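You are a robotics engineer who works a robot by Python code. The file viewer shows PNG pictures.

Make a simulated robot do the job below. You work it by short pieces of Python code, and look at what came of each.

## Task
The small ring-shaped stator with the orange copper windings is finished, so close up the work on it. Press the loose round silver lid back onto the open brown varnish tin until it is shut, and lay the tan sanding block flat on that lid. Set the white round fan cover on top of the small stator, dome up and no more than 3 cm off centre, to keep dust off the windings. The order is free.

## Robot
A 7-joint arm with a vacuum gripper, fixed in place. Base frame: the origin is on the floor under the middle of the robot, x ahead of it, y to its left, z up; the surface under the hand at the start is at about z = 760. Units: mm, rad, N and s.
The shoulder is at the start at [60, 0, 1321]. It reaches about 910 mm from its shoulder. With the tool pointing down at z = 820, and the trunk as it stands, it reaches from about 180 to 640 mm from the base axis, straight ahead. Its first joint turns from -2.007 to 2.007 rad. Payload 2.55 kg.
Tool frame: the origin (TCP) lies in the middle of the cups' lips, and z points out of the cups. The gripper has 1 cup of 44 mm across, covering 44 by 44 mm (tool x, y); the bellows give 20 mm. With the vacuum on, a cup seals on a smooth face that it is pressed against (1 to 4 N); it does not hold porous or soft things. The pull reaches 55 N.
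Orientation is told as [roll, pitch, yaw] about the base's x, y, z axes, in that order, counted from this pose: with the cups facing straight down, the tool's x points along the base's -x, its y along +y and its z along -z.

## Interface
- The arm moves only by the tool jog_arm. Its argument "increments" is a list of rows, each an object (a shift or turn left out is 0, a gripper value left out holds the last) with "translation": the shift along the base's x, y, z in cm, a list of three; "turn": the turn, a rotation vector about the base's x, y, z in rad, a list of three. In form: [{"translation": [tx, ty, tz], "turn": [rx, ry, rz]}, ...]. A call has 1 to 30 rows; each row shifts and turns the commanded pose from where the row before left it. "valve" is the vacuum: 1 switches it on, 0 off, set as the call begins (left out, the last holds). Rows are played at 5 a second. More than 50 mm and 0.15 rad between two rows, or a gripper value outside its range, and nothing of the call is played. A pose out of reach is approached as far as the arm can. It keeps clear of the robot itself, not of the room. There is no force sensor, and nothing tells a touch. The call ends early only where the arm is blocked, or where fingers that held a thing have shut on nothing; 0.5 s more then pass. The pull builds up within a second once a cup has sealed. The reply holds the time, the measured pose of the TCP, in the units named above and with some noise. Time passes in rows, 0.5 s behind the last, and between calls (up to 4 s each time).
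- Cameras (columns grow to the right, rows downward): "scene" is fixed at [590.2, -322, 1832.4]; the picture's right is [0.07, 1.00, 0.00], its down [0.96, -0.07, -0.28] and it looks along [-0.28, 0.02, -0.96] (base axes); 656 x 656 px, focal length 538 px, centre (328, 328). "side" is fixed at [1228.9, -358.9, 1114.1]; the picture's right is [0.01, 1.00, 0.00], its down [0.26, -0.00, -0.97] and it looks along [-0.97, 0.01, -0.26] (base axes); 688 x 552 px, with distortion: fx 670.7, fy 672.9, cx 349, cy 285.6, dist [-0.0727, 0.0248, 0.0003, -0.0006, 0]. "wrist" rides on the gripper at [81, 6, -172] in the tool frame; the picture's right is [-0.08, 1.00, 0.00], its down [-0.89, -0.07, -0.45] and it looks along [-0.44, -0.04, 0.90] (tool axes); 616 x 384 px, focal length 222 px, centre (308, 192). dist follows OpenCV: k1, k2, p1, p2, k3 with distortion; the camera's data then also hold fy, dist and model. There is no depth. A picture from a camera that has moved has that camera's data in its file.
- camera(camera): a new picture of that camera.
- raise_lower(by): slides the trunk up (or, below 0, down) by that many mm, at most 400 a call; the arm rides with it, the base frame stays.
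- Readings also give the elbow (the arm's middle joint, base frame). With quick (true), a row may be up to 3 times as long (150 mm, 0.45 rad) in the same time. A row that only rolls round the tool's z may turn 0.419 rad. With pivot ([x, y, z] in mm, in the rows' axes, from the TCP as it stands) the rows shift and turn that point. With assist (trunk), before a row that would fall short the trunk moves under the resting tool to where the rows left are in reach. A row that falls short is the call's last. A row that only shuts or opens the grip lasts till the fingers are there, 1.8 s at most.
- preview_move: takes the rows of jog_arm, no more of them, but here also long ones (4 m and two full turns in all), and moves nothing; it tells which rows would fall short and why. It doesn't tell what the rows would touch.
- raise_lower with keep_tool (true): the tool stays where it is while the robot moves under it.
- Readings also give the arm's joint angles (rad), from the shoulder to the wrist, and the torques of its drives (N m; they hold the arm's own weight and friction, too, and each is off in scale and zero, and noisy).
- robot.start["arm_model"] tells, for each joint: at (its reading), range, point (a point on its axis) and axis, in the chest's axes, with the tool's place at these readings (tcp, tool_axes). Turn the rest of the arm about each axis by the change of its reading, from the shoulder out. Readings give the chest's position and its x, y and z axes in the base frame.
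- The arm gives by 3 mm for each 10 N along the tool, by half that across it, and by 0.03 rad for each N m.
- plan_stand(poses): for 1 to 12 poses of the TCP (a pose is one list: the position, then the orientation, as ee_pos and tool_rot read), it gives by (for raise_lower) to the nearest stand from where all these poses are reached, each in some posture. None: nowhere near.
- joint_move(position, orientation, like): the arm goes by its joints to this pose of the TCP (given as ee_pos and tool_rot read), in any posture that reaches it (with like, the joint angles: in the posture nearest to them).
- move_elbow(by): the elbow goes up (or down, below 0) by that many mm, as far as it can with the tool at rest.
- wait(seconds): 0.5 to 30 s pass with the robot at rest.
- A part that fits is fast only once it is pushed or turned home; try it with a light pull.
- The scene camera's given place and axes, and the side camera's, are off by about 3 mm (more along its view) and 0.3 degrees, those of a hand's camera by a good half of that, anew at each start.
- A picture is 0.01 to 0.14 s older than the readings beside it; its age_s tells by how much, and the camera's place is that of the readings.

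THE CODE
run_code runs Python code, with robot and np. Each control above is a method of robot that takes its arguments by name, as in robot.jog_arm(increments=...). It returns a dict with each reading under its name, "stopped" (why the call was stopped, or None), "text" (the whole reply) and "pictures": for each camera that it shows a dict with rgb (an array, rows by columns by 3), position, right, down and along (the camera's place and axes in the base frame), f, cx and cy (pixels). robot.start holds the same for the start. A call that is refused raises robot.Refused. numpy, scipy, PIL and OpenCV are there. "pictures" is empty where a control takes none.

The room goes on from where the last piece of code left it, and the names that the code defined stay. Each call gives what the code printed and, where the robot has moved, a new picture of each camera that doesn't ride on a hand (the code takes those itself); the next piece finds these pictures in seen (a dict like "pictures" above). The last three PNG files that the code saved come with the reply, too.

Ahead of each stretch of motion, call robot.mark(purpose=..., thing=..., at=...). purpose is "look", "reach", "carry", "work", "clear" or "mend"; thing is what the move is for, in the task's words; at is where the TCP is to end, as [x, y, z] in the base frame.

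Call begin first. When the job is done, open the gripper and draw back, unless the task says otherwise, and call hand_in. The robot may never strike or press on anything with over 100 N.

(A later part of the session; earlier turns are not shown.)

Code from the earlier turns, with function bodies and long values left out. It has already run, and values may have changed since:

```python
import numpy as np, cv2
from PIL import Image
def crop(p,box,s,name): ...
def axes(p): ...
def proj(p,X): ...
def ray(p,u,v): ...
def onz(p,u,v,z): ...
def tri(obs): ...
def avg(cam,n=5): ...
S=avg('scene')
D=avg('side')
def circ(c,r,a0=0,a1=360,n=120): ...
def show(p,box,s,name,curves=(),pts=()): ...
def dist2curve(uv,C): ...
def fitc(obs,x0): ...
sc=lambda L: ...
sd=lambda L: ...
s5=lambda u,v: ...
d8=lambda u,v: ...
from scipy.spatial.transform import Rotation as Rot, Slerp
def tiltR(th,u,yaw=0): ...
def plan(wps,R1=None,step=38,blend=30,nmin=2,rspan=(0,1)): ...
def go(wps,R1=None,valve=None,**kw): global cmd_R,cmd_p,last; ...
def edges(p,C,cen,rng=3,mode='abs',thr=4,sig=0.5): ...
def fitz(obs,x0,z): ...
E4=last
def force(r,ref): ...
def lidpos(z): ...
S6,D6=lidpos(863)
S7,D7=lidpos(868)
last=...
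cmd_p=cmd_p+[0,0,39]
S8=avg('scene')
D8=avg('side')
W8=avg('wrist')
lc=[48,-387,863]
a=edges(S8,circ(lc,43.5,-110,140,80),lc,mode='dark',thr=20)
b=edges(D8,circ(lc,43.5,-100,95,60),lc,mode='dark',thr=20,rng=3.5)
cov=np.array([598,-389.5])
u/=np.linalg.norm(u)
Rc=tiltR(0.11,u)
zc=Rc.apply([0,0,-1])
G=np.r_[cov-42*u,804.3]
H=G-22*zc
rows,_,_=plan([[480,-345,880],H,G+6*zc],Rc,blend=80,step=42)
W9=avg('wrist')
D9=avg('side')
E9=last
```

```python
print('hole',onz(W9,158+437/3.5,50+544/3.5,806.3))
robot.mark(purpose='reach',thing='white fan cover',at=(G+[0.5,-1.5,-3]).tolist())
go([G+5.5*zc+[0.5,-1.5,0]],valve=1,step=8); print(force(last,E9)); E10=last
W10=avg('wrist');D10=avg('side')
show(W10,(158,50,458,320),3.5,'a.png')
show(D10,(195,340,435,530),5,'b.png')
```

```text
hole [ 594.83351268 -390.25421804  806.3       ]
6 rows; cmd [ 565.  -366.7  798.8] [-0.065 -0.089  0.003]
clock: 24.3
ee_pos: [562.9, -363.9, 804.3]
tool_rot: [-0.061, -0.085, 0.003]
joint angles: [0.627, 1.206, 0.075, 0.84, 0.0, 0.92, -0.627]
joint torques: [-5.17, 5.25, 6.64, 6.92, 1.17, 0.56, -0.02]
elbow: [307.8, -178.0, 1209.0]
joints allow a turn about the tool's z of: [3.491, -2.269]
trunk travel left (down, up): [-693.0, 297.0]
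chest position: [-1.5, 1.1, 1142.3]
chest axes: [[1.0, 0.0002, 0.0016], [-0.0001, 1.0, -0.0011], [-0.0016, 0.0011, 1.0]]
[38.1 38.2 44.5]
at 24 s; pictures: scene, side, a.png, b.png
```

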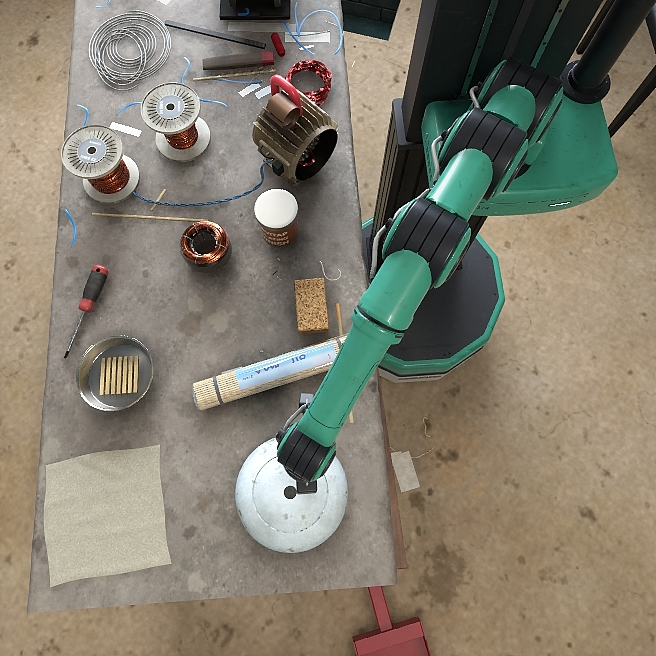

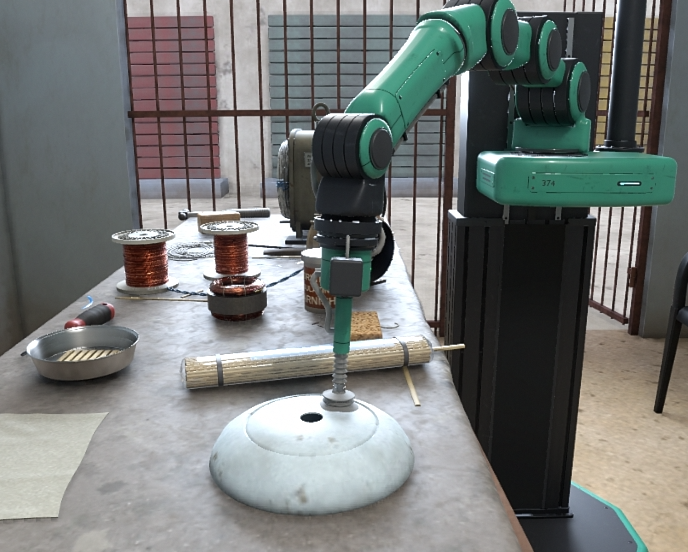

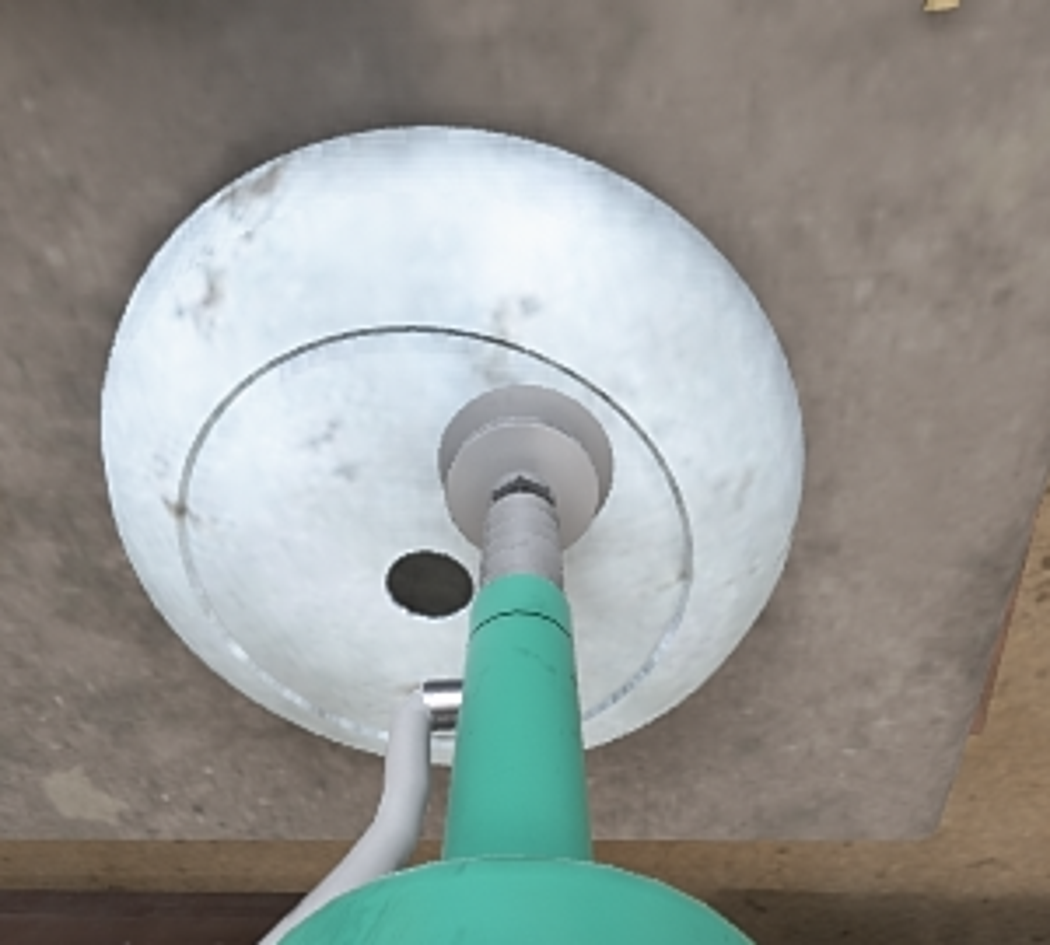

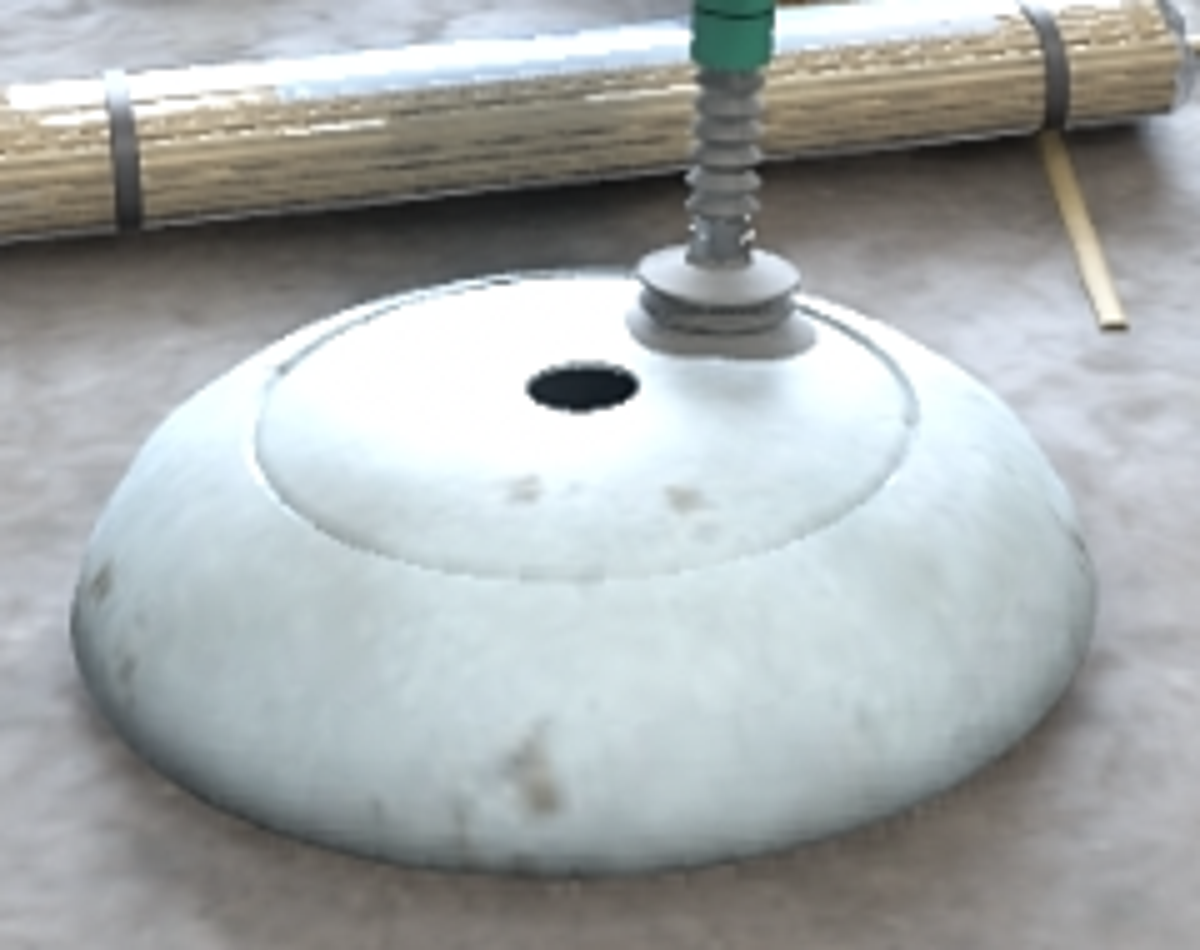

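```python
robot.mark(purpose='carry',thing='white fan cover',at=[57,-518,835])
go([[561,-364,840],[525,-365,900]],step=20,blend=25); print(force(last,E9)); E11=last
W11=avg('wrist');D11=avg('side');S11=avg('scene')
show(W11,(158,50,458,320),3.5,'a.png')
c=np.array([596,-390.3,0])+np.r_[np.array(last['ee_pos'])-E10['ee_pos']]
show(D11,(195,250,435,440),5,'b.png',[circ(c+[0,0,761],107),circ(c+[0,0,800.7],68.9),circ(c+[0,0,806.7],11.8,n=30)])
```

```text
8 rows; cmd [ 525. -365.  900.] [-0.065 -0.089  0.003]
clock: 26.7
ee_pos: [524.7, -362.6, 899.9]
tool_rot: [-0.06, -0.088, 0.004]
joint angles: [0.668, 0.871, 0.122, 1.103, 0.01, 0.942, -0.675]
joint torques: [-5.48, 1.61, 4.0, 5.58, 1.26, 1.1, -0.04]
elbow: [271.2, -164.7, 1299.1]
joints allow a turn about the tool's z of: [3.665, -2.269]
trunk travel left (down, up): [-693.0, 297.0]
chest position: [-0.9, 0.1, 1142.2]
chest axes: [[1.0, 0.0, 0.0012], [0.0, 1.0, -0.0004], [-0.0012, 0.0004, 1.0]]
[33.9 33.  39.5]
at 27 s; pictures: scene, side, a.png, b.png
```

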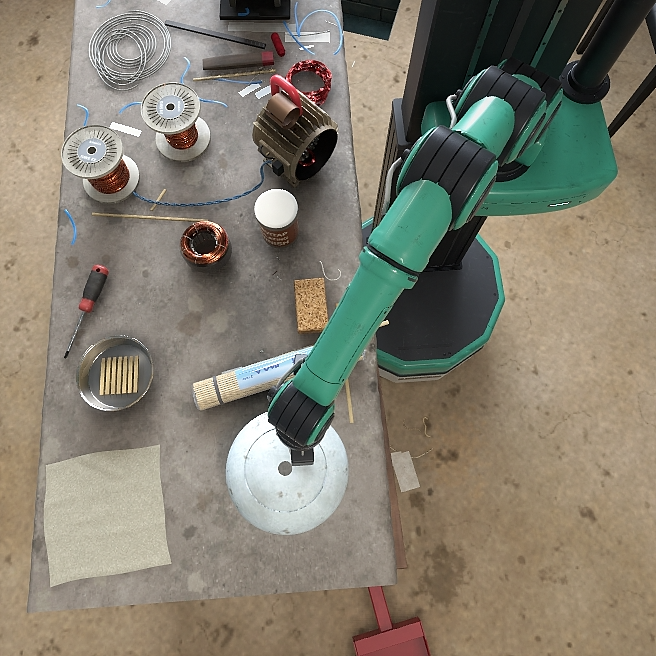

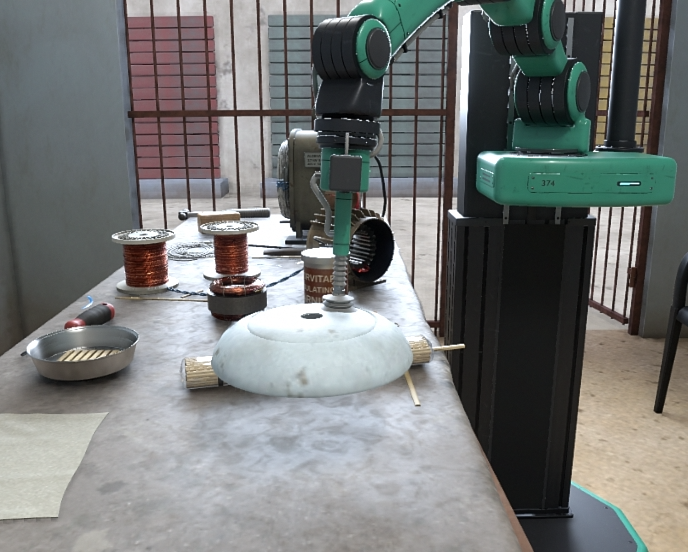

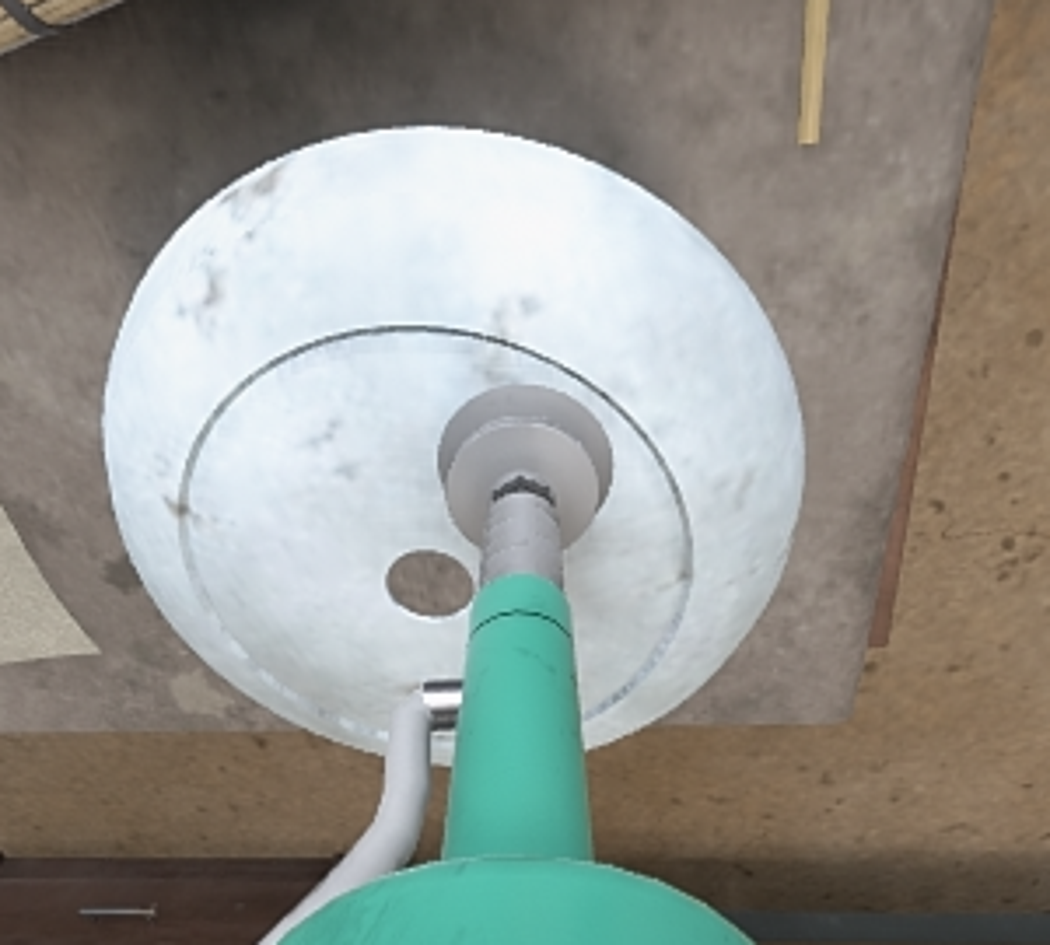

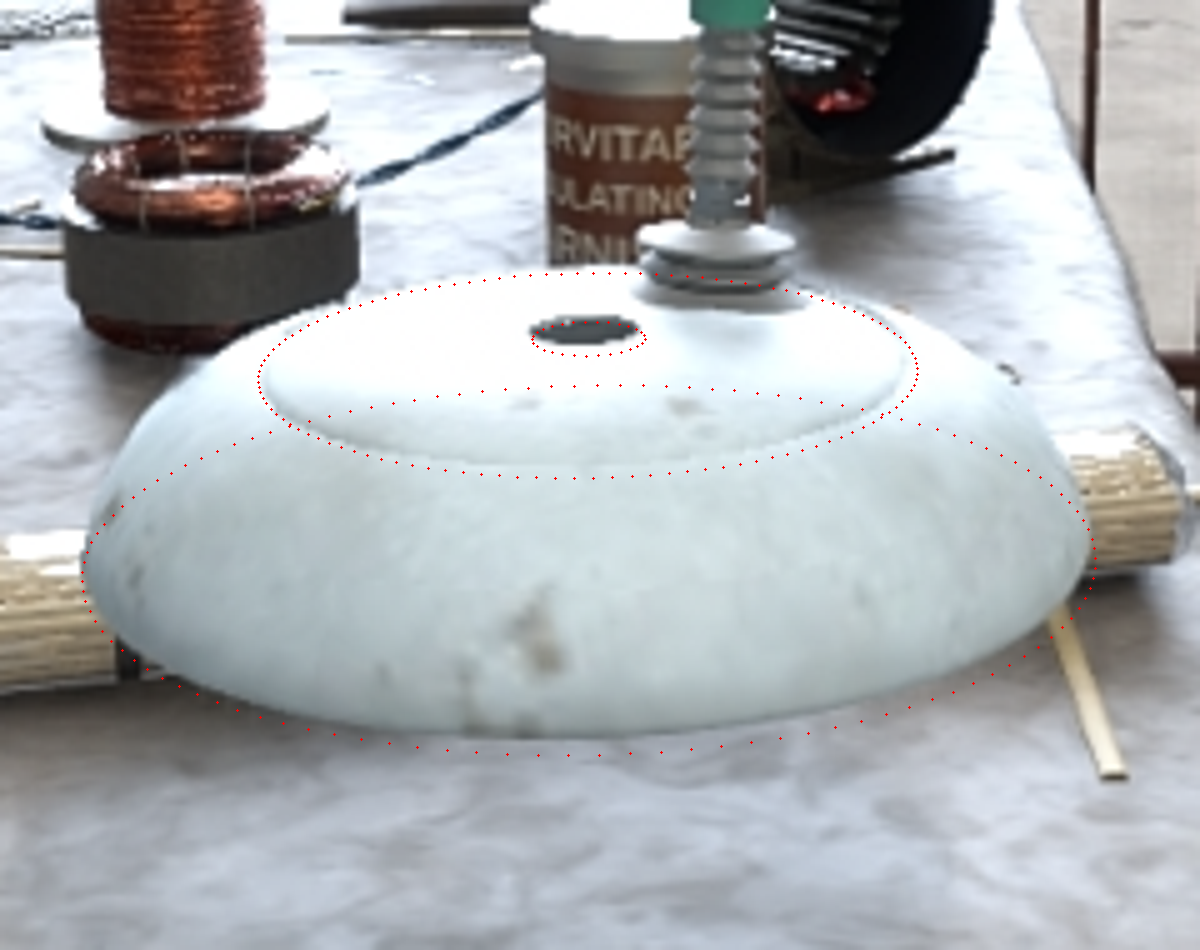

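```python
def blob(p,u,v,r=9):
    g=p['flt'].mean(2); x0,y0=int(u-r*1.5),int(v-r); s=g[y0:y0+2*r+1,x0:x0+3*r+1]
    m=(s<(np.percentile(s,85)+g[int(v),int(u)])/2).astype(np.uint8); n,l=cv2.connectedComponents(m,connectivity=4); m=l==l[int(v)-y0,int(u)-x0]
    yy,xx=np.nonzero(m); return xx.mean()+x0+.5,yy.mean()+y0+.5
h=tri([(S11,284.8,468.2),(D11,195+585/5,250+330/5)]); print(h,blob(S11,285,468),blob(D11,312,316,7))
tgt=cmd_p[:2]+np.array([87,-543])-h[0][:2]; print(tgt)
robot.mark(purpose='carry',thing='white fan cover',at=[tgt[0],tgt[1],830])
go([[300,-500,915],[tgt[0],tgt[1],915],[tgt[0],tgt[1],877]],step=32,blend=90); E12=last
W12=avg('wrist');D12=avg('side');S12=avg('scene')
show(W12,(158,50,458,320),3.5,'a.png')
show(D12,(160,210,360,340),6,'b.png')
show(S12,(125,150,315,300),6,'c.png')
```

```text
(array([ 555.4, -390.8,  903.5]), [array([ 0.6, -0.1]), array([-0.9, -0.1])]) (np.float64(287.6552511415525), np.float64(466.9429223744292)) (np.float64(311.94444444444446), np.float64(315.9949494949495))
[  56.6 -517.2]
19 rows; cmd [  56.6 -517.2  877. ] [-0.065 -0.089  0.003]
clock: 30.9
ee_pos: [56.9, -515.9, 876.5]
tool_rot: [-0.065, -0.087, -0.003]
joint angles: [1.621, 0.646, 0.279, 1.381, 0.127, 0.778, -1.705]
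joint torques: [-2.1, 2.51, 4.48, 6.16, -0.02, 2.08, -0.11]
elbow: [49.7, -240.0, 1330.8]
joints allow a turn about the tool's z of: [4.712, -1.222]
trunk travel left (down, up): [-693.0, 297.0]
chest position: [-0.9, 0.1, 1142.2]
chest axes: [[1.0, 0.0, 0.0012], [0.0, 1.0, -0.0004], [-0.0012, 0.0004, 1.0]]
at 31 s; pictures: scene, side, a.png, b.png, c.png
```

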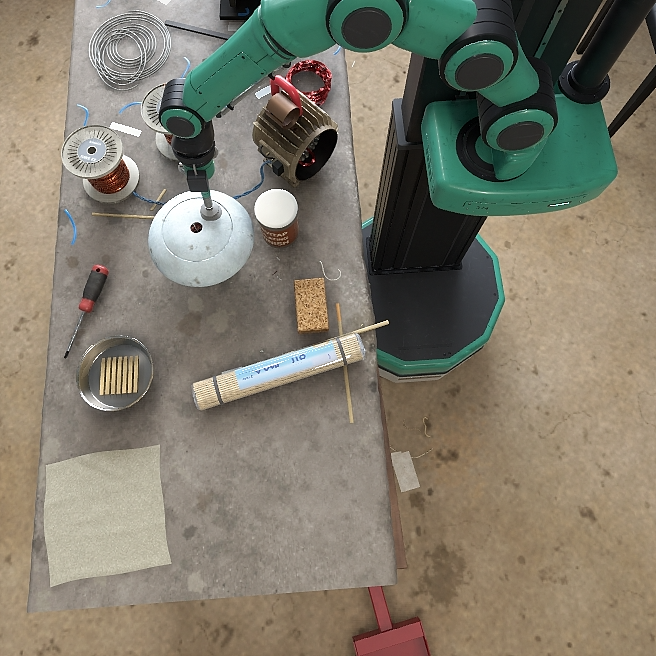

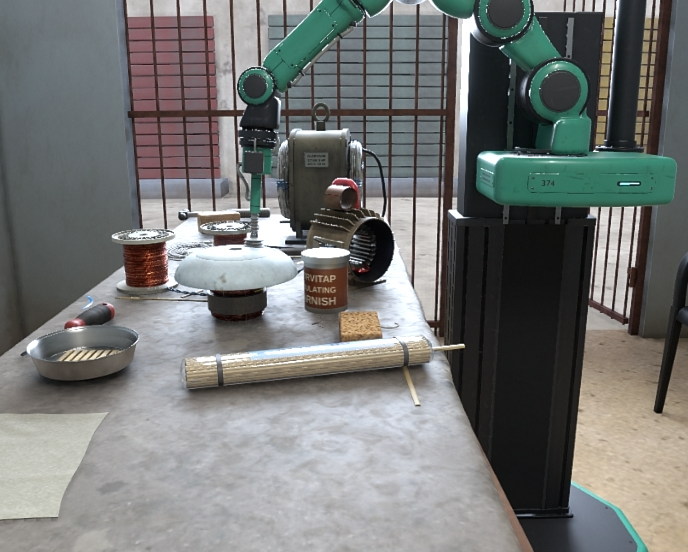

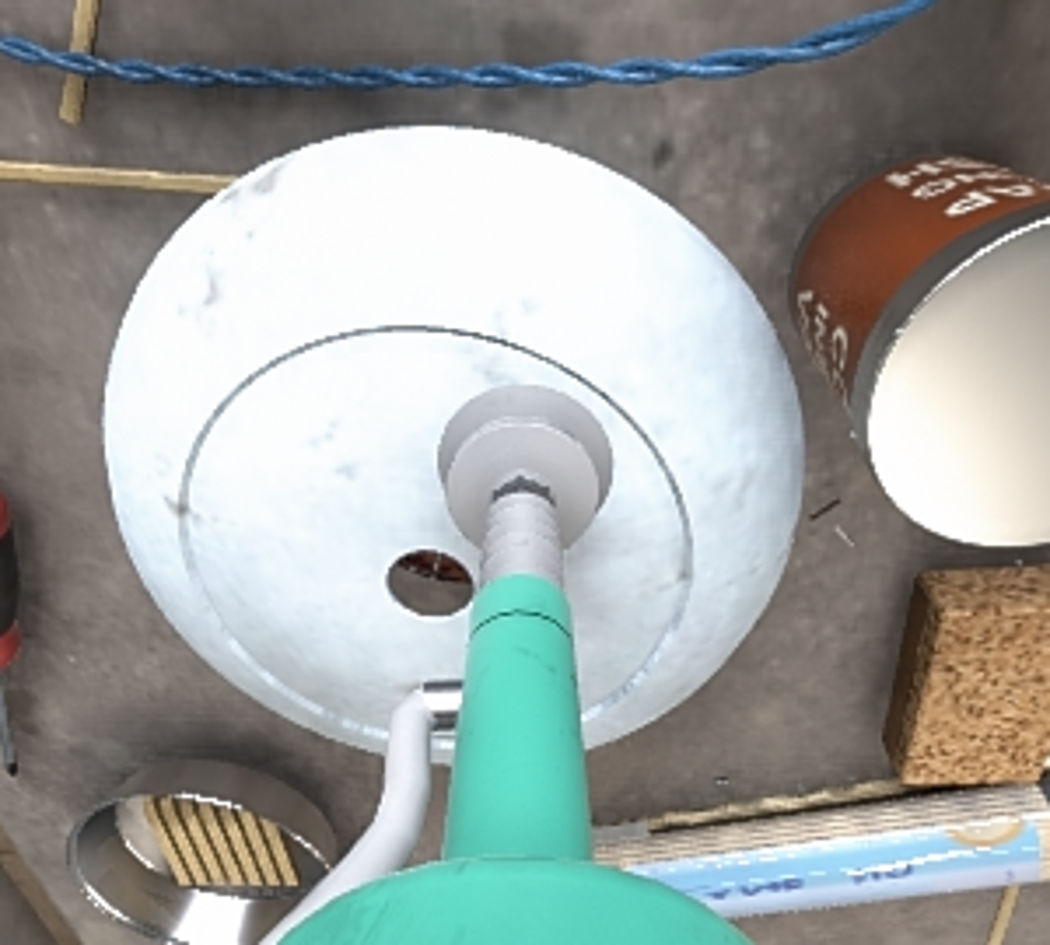

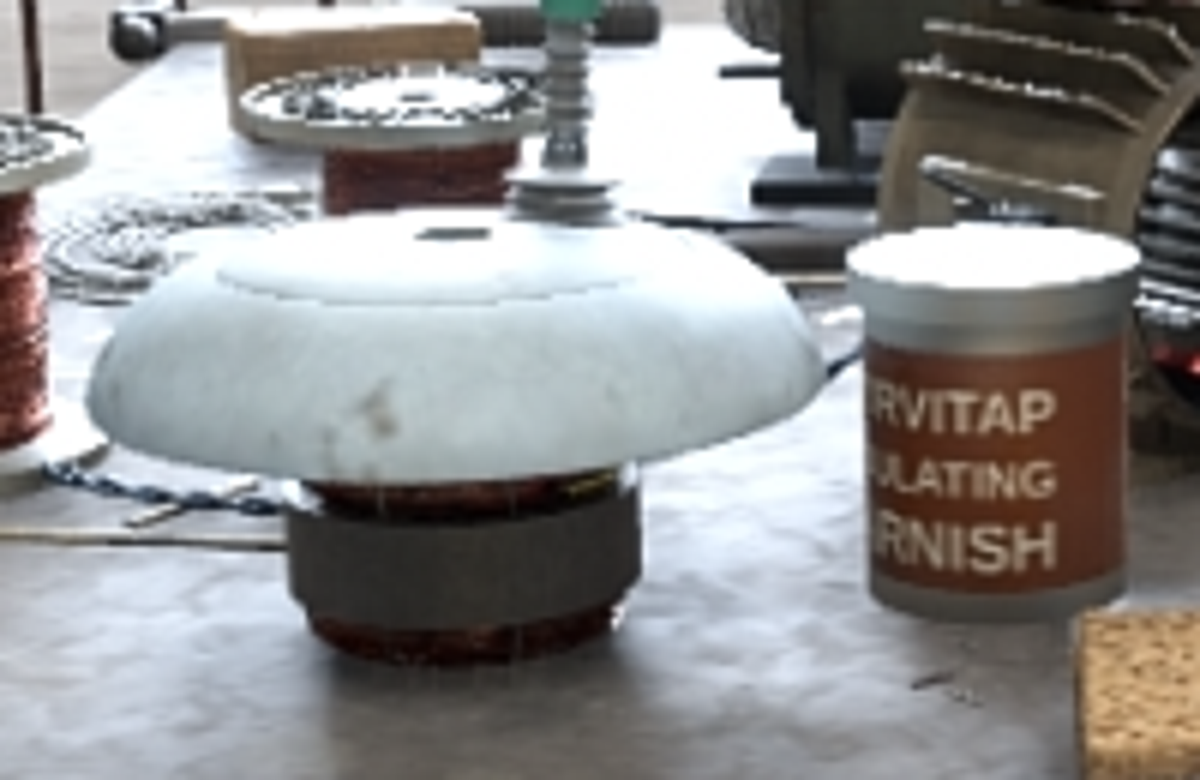

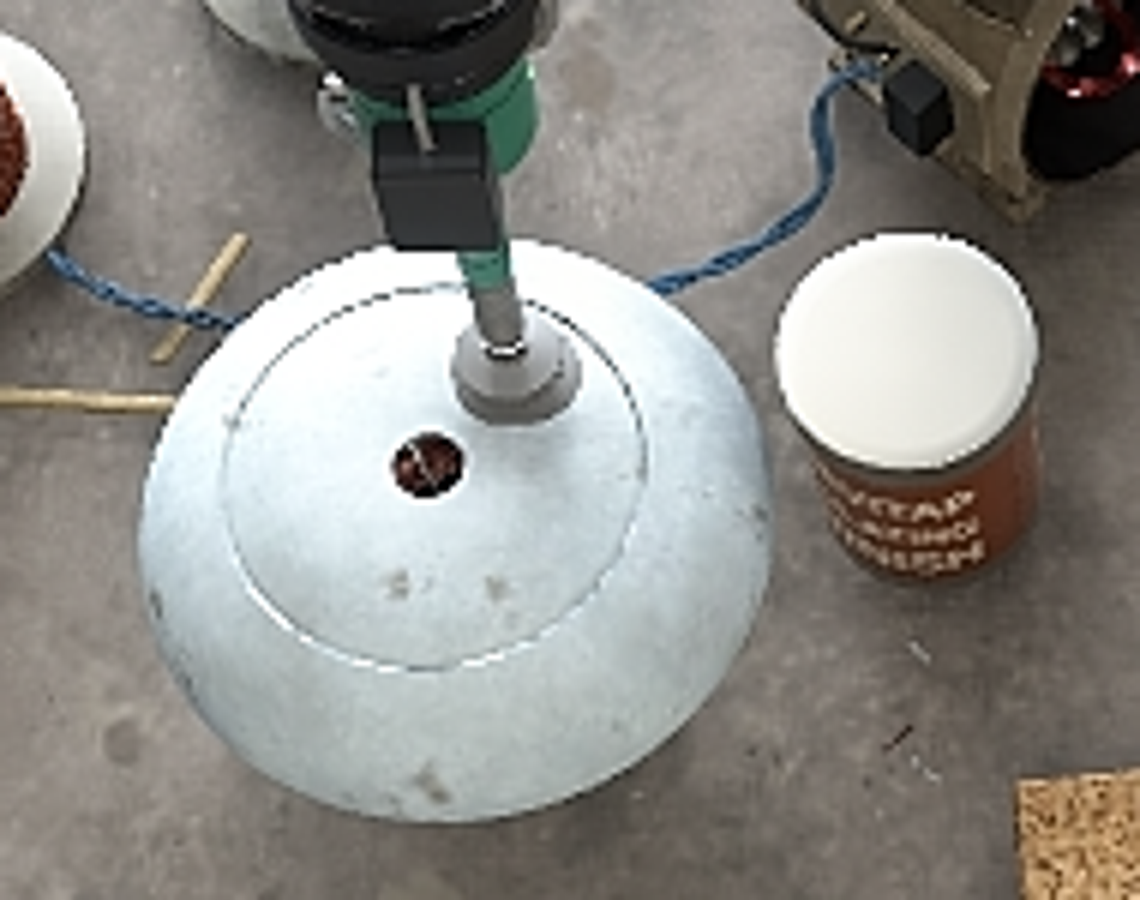

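```python
print(tri([(S12,125+428/6,150+465/6),(D12,160+454/6,210+234/6)]))
robot.mark(purpose='carry',thing='white fan cover',at=[tgt[0],tgt[1],828])
ref=E12
for z in (857,841,830,823):
    go([[tgt[0],tgt[1],z]],step=7); F=force(last,ref); print('F',F)
    if F[0]>3 or last['ee_pos'][2]-z>3: break
    ref=last
W13=avg('wrist');D13=avg('side');S13=avg('scene');E13=last
show(W13,(158,50,458,320),3.5,'a.png')
show(D13,(160,210,360,340),6,'b.png')
show(S13,(125,150,315,300),6,'c.png')
```

```text
(array([  86.4, -542.5,  878.6]), [array([ 0., -0.]), array([-0., -0.])])
5 rows; cmd [  56.6 -517.2  857. ] [-0.065 -0.089  0.003]
clock: 32.2
ee_pos: [56.8, -516.3, 857.4]
tool_rot: [-0.063, -0.089, -0.003]
joint angles: [1.625, 0.681, 0.293, 1.368, 0.134, 0.742, -1.716]
joint torques: [-2.05, 2.1, 4.74, 6.65, -0.02, 1.92, -0.1]
elbow: [47.6, -249.7, 1321.4]
joints allow a turn about the tool's z of: [4.712, -1.222]
trunk travel left (down, up): [-694.0, 296.0]
chest position: [-0.9, 0.1, 1142.2]
chest axes: [[1.0, 0.0, 0.0013], [0.0, 1.0, -0.0004], [-0.0013, 0.0004, 1.0]]
F [-0.8  0.6  1.8]
4 rows; cmd [  56.6 -517.2  841. ] [-0.065 -0.089  0.003]
clock: 33.5
ee_pos: [57.0, -516.1, 839.4]
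tool_rot: [-0.065, -0.089, -0.003]
joint angles: [1.623, 0.705, 0.307, 1.361, 0.138, 0.712, -1.721]
joint torques: [-2.12, 1.59, 4.7, 6.66, 0.0, 1.89, -0.06]
elbow: [46.8, -253.2, 1312.1]
joints allow a turn about the tool's z of: [4.712, -1.222]
trunk travel left (down, up): [-694.0, 296.0]
chest position: [-1.0, 0.1, 1142.2]
chest axes: [[1.0, 0.0, 0.0013], [0.0, 1.0, -0.0004], [-0.0013, 0.0004, 1.0]]
F [-1.  -0.1  0. ]
2 rows; cmd [  56.6 -517.2  830. ] [-0.065 -0.089  0.003]
clock: 34.2
ee_pos: [57.8, -515.9, 828.5]
tool_rot: [-0.065, -0.089, -0.003]
joint angles: [1.623, 0.728, 0.314, 1.351, 0.141, 0.693, -1.724]
joint torques: [-1.96, 1.83, 5.02, 7.07, -0.04, 1.95, -0.02]
elbow: [50.4, -256.9, 1305.4]
joints allow a turn about the tool's z of: [4.712, -1.222]
trunk travel left (down, up): [-694.0, 296.0]
chest position: [-0.9, 0.1, 1142.2]
chest axes: [[1.0, 0.0, 0.0013], [0.0, 1.0, -0.0004], [-0.0013, 0.0004, 1.0]]
F [0.5 0.8 1.6]
2 rows; cmd [  56.6 -517.2  823. ] [-0.065 -0.089  0.003]
clock: 34.9
ee_pos: [57.6, -517.6, 825.7]
tool_rot: [-0.069, -0.091, -0.001]
joint angles: [1.621, 0.737, 0.316, 1.346, 0.143, 0.686, -1.726]
joint torques: [-2.25, 5.55, 7.27, 8.28, -0.04, 1.41, -0.16]
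elbow: [46.6, -258.4, 1304.9]
joints allow a turn about the tool's z of: [4.712, -1.222]
trunk travel left (down, up): [-694.0, 296.0]
chest position: [-1.2, 1.5, 1142.7]
chest axes: [[1.0, 0.0, 0.0013], [0.0, 1.0, -0.0014], [-0.0013, 0.0014, 1.0]]
F [7.2 5.5 4.7]
at 35 s; pictures: scene, side, a.png, b.png, c.png
```

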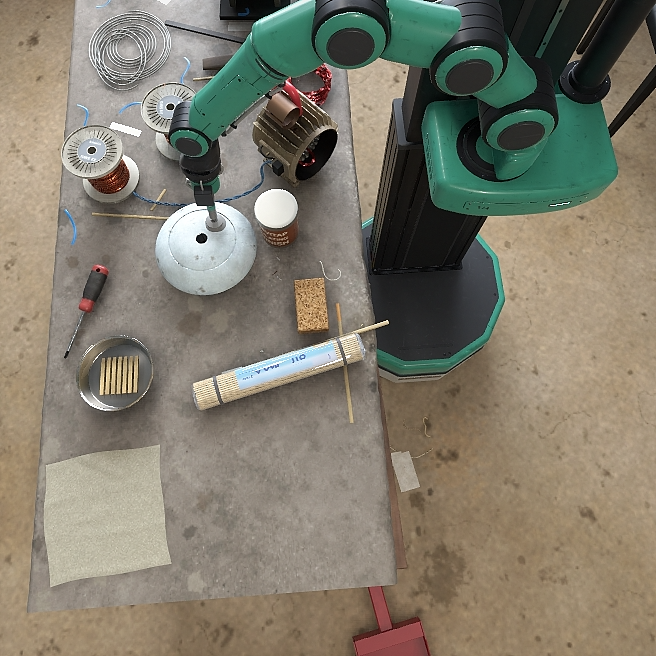

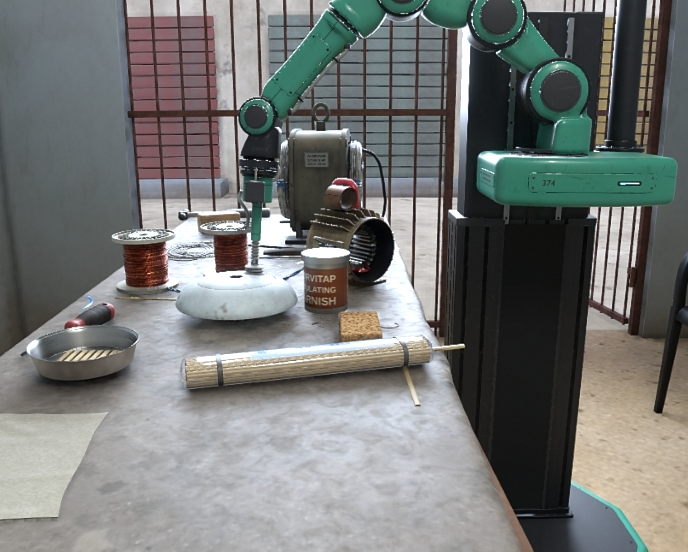

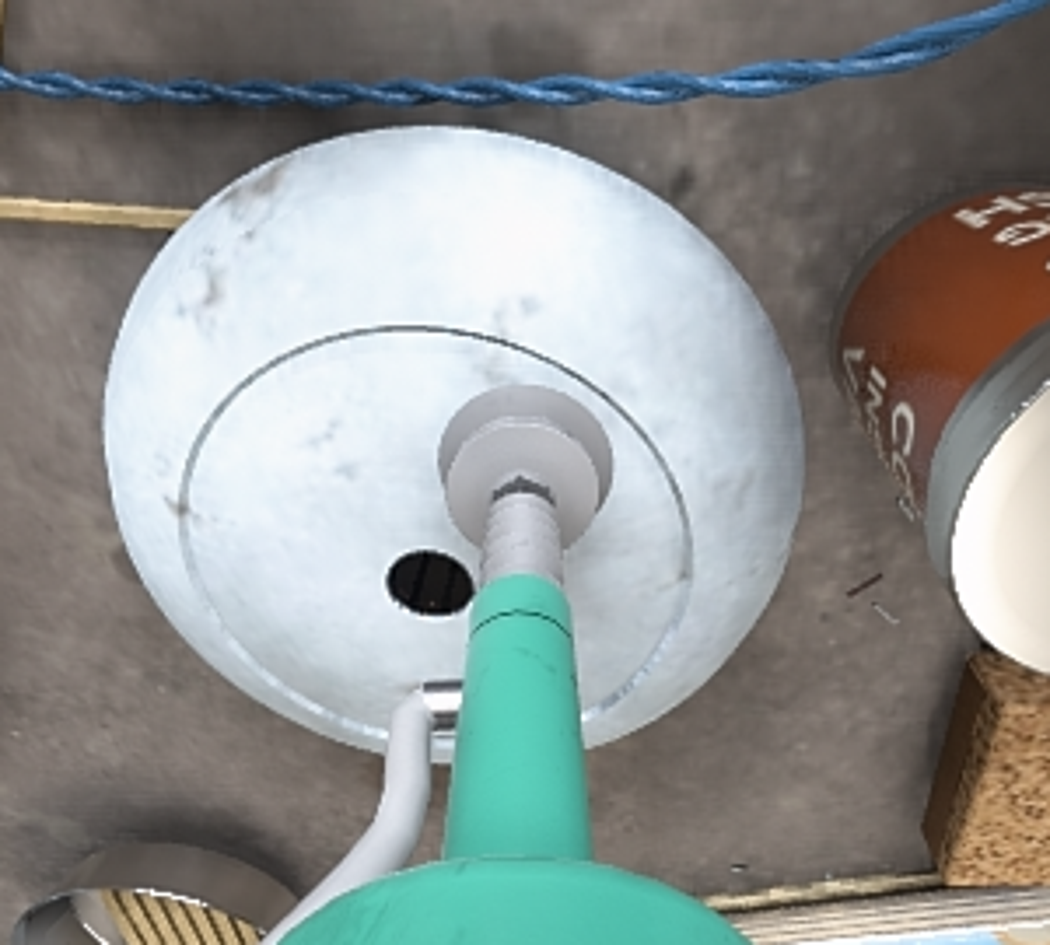

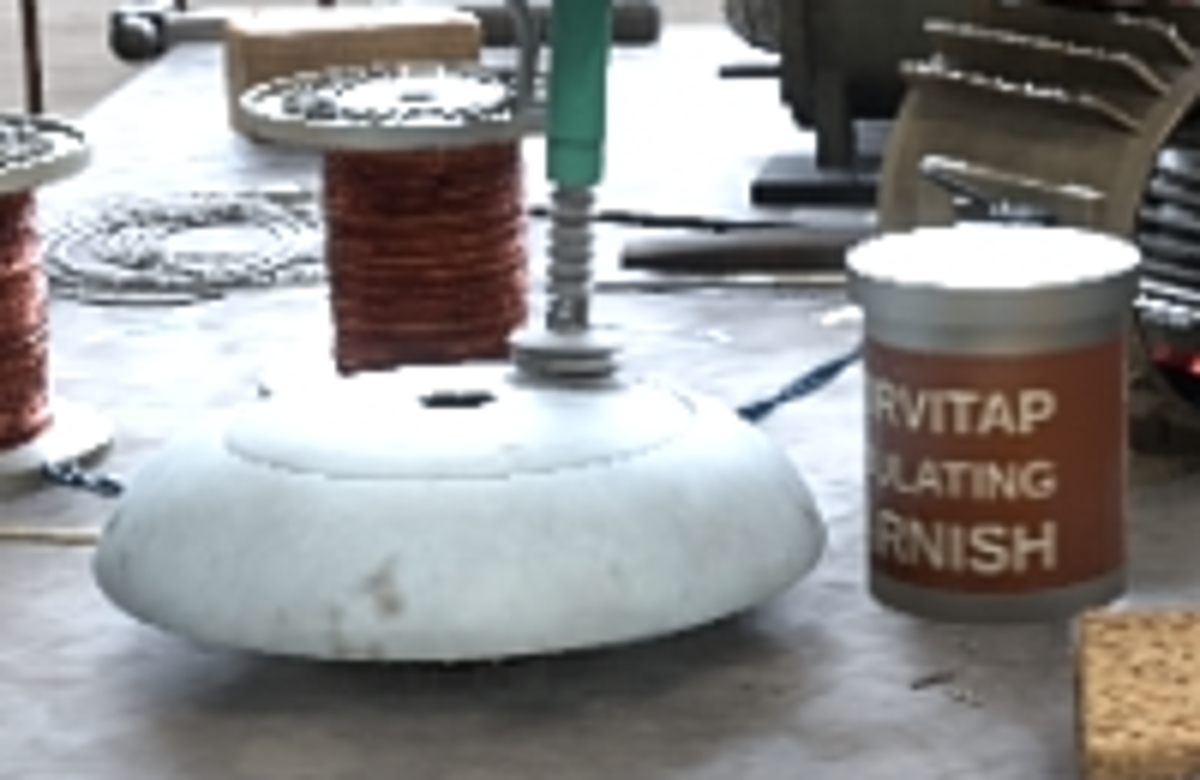

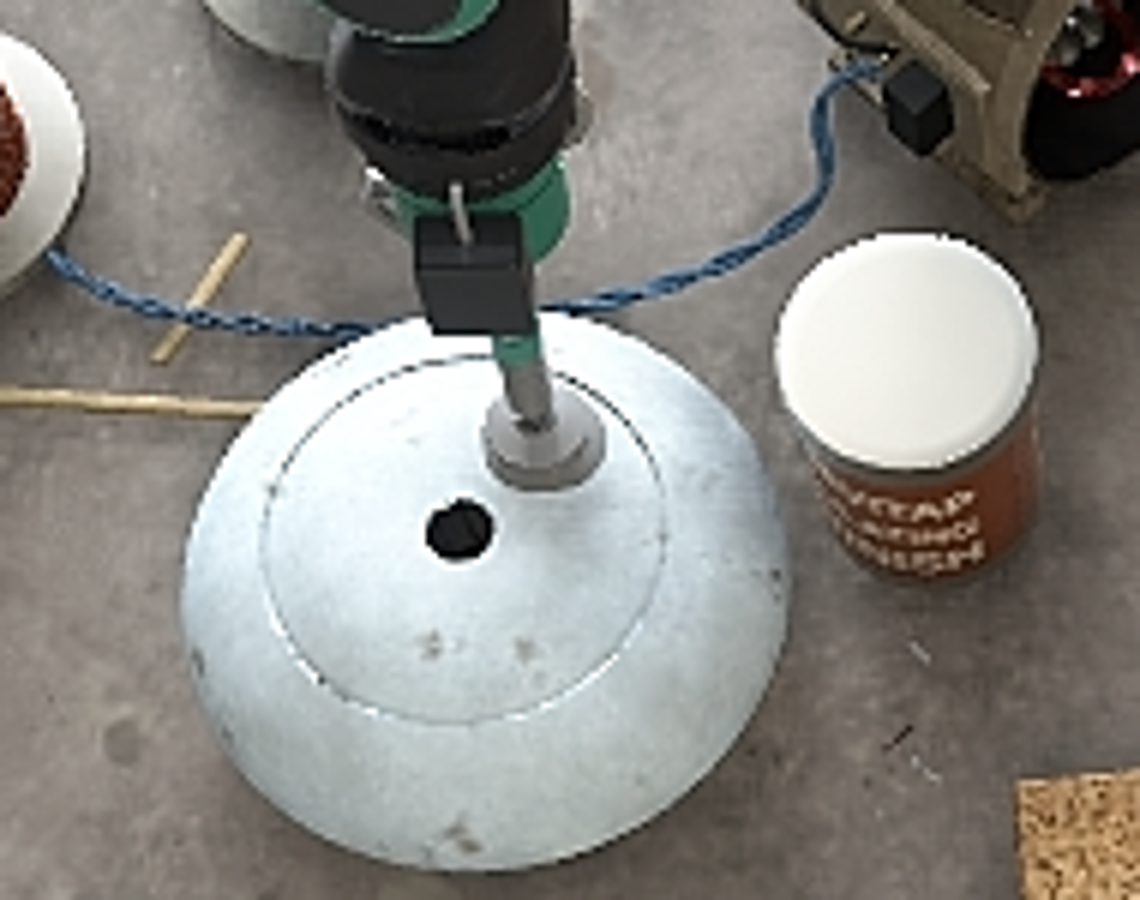

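```python
robot.mark(purpose='clear',thing='white fan cover',at=(cmd_p+[0,0,35]).tolist())
last=robot.jog_arm(increments=[{'translation':[0,0,d]} for d in (.3,.15,.15,.5,1.0,1.4)],valve=0); cmd_p=cmd_p+[0,0,35]; print(last['text'])
robot.mark(purpose='reach',thing='tan sanding block',at=[232.5,-330.5,788])
go([[100,-480,895],[232.5,-330.5,875],[232.5,-330.5,812]],Rot.identity(),blend=50,step=38,rspan=(0,.85)); E14=last
W14=avg('wrist');D14=avg('side');S14=avg('scene')
def rect(c,l,w,a=0):
    R=Rot.from_euler('z',a); k=np.array([[1,1],[1,-1],[-1,-1],[-1,1],[1,1]])*[l/2,w/2]
    q=np.vstack([np.linspace(k[i],k[i+1],25) for i in range(4)]); return R.apply(np.c_[q,np.zeros(len(q))])+c
T=W14['position']-[-81,6,172]+[-2.6,-.7,0]; print(T)
show(W14,(208,80,408,260),5,'a.png',[rect([231,-331,790],110,62,.014),circ([T[0],T[1],790],22)])
show(D14,(160,230,400,360),5,'b.png')
show(S14,(125,150,345,350),5,'c.png')
```

```text
clock: 37.3
ee_pos: [57.1, -517.5, 858.1]
tool_rot: [-0.062, -0.093, -0.002]
joint angles: [1.625, 0.672, 0.297, 1.37, 0.136, 0.75, -1.717]
joint torques: [-0.02, -14.85, -11.13, -7.27, 0.14, -0.01, -0.04]
elbow: [47.5, -247.2, 1322.3]
joints allow a turn about the tool's z of: [4.712, -1.222]
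trunk travel left (down, up): [-694.0, 296.0]
chest position: [-1.8, -1.4, 1142.4]
chest axes: [[1.0, 0.0, 0.0008], [0.0, 1.0, 0.0009], [-0.0008, -0.0009, 1.0]]
11 rows; cmd [ 232.5 -330.5  812. ] [0. 0. 0.]
clock: 40.6
ee_pos: [232.8, -330.8, 810.8]
tool_rot: [0.002, 0.002, -0.001]
joint angles: [1.089, 0.401, 0.501, 1.801, 0.0, 0.442, -1.089]
joint torques: [0.45, -11.82, -9.1, -4.92, 0.05, 0.05, -0.07]
elbow: [153.7, -184.6, 1357.6]
joints allow a turn about the tool's z of: [4.014, -1.92]
trunk travel left (down, up): [-694.0, 296.0]
chest position: [1.0, -1.0, 1141.6]
chest axes: [[1.0, 0.0, 0.0], [0.0, 1.0, 0.0003], [0.0, -0.0003, 1.0]]
[ 228.9 -331.6  812.1]
at 41 s; pictures: scene, side, a.png, b.png, c.png
```

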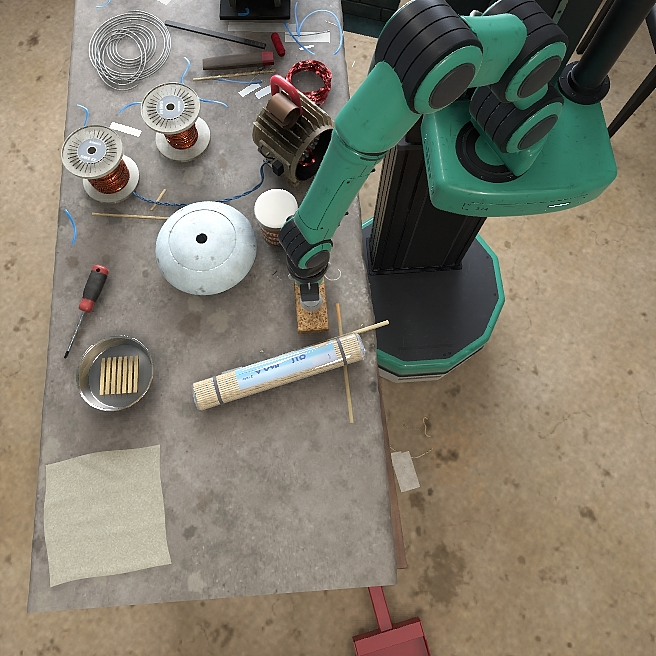

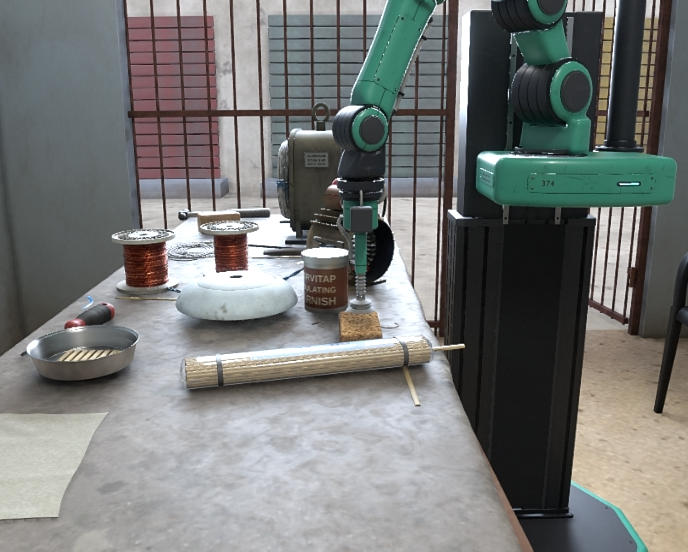

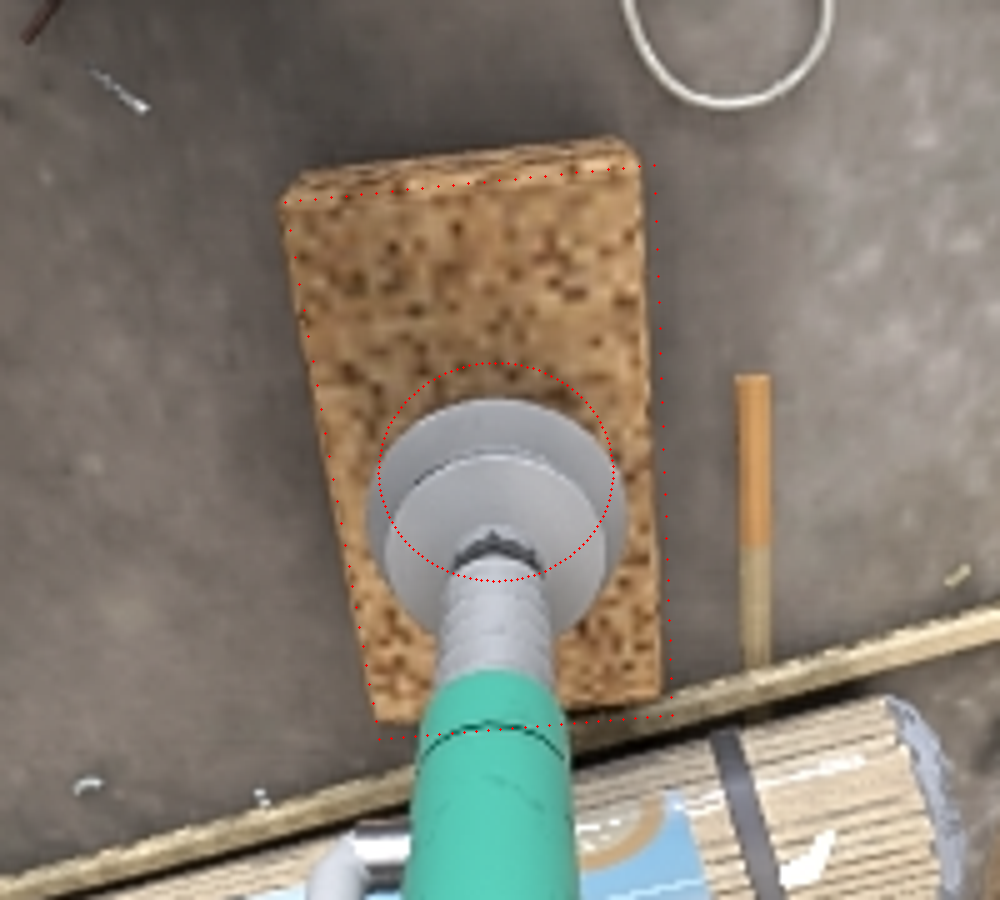

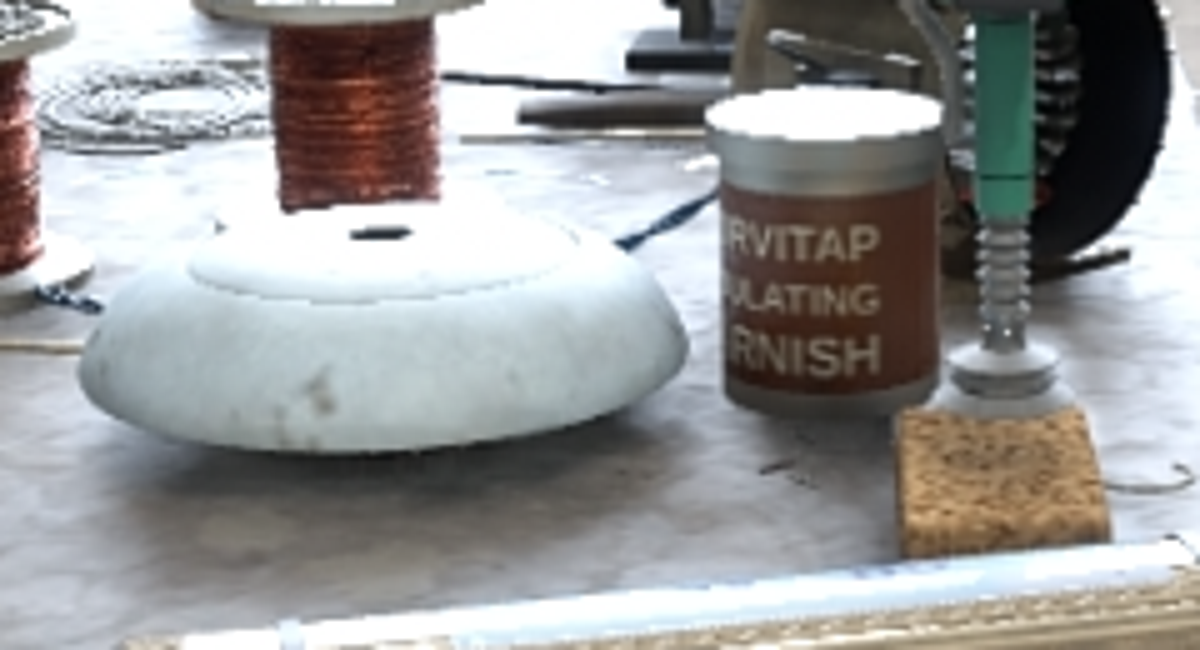

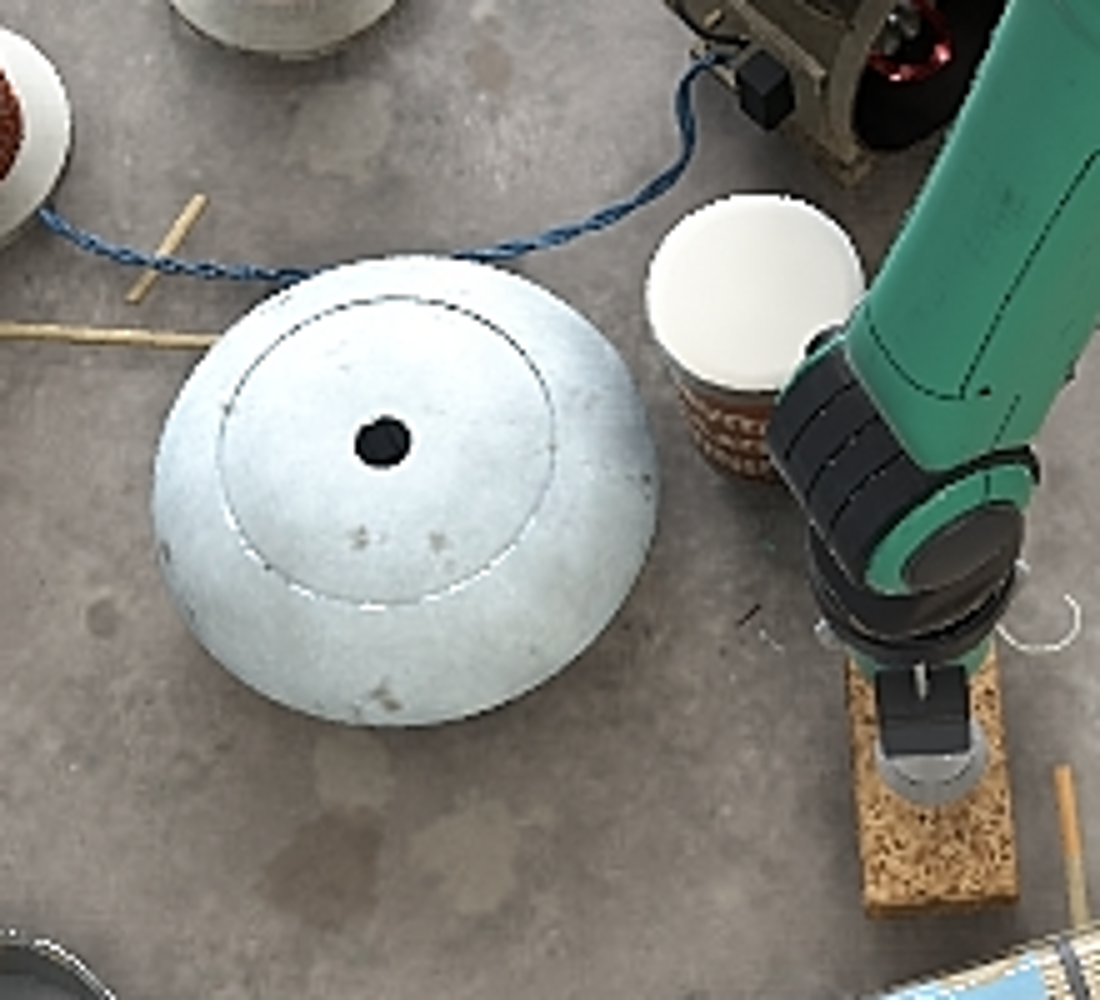

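```python
w5=lambda u,v:(208+u/5,80+v/5)
for a,b,c in [((671,551),(918,572),(280,205)),((821,539),(1214,567),(640,166)),((843,793),(1256,757),(661,697)),((690,803),(925,765),(377,722))]:
    print(tri([(S,*s5(*a)),(D,*d8(*b)),(W14,*w5(*c))]))
robot.mark(purpose='reach',thing='tan sanding block',at=[232.5,-331,788])
go([[232.5,-331,783]],valve=1,step=9); print(force(last,E14)); E15=last
W15=avg('wrist');D15=avg('side')
show(W15,(208,80,408,260),5,'a.png')
show(D15,(320,280,400,360),10,'b.png')
```

```text
(array([ 176.5, -362. ,  792.7]), [array([-0.4, -0. ]), array([-0.2, -0.1]), array([1.4, 0. ])])
(array([ 175.5, -301.1,  792.6]), [array([-1.1, -0.1]), array([-0.1,  0.3]), array([2.9, 0.1])])
(array([ 283.4, -299.3,  787.9]), [array([-0.7, -0.5]), array([-0.4,  0.8]), array([2. , 0.9])])
(array([ 283.8, -360.6,  787.8]), [array([-0.3, -0.1]), array([-0.2,  0.1]), array([0.9, 0.2])])
6 rows; cmd [ 232.5 -331.   783. ] [0. 0. 0.]
clock: 42.1
ee_pos: [233.1, -331.5, 790.0]
tool_rot: [0.0, 0.005, -0.005]
joint angles: [1.086, 0.469, 0.515, 1.754, -0.012, 0.407, -1.072]
joint torques: [0.91, 14.32, 12.56, 8.83, -0.1, -0.07, -0.02]
elbow: [162.3, -194.8, 1338.7]
joints allow a turn about the tool's z of: [4.014, -1.92]
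trunk travel left (down, up): [-694.0, 296.0]
chest position: [-1.2, 4.5, 1142.0]
chest axes: [[1.0, 0.0001, 0.0017], [-0.0001, 1.0, -0.0028], [-0.0017, 0.0028, 1.0]]
[69.9 71.5 89.3]
at 42 s; pictures: scene, side, a.png, b.png
```

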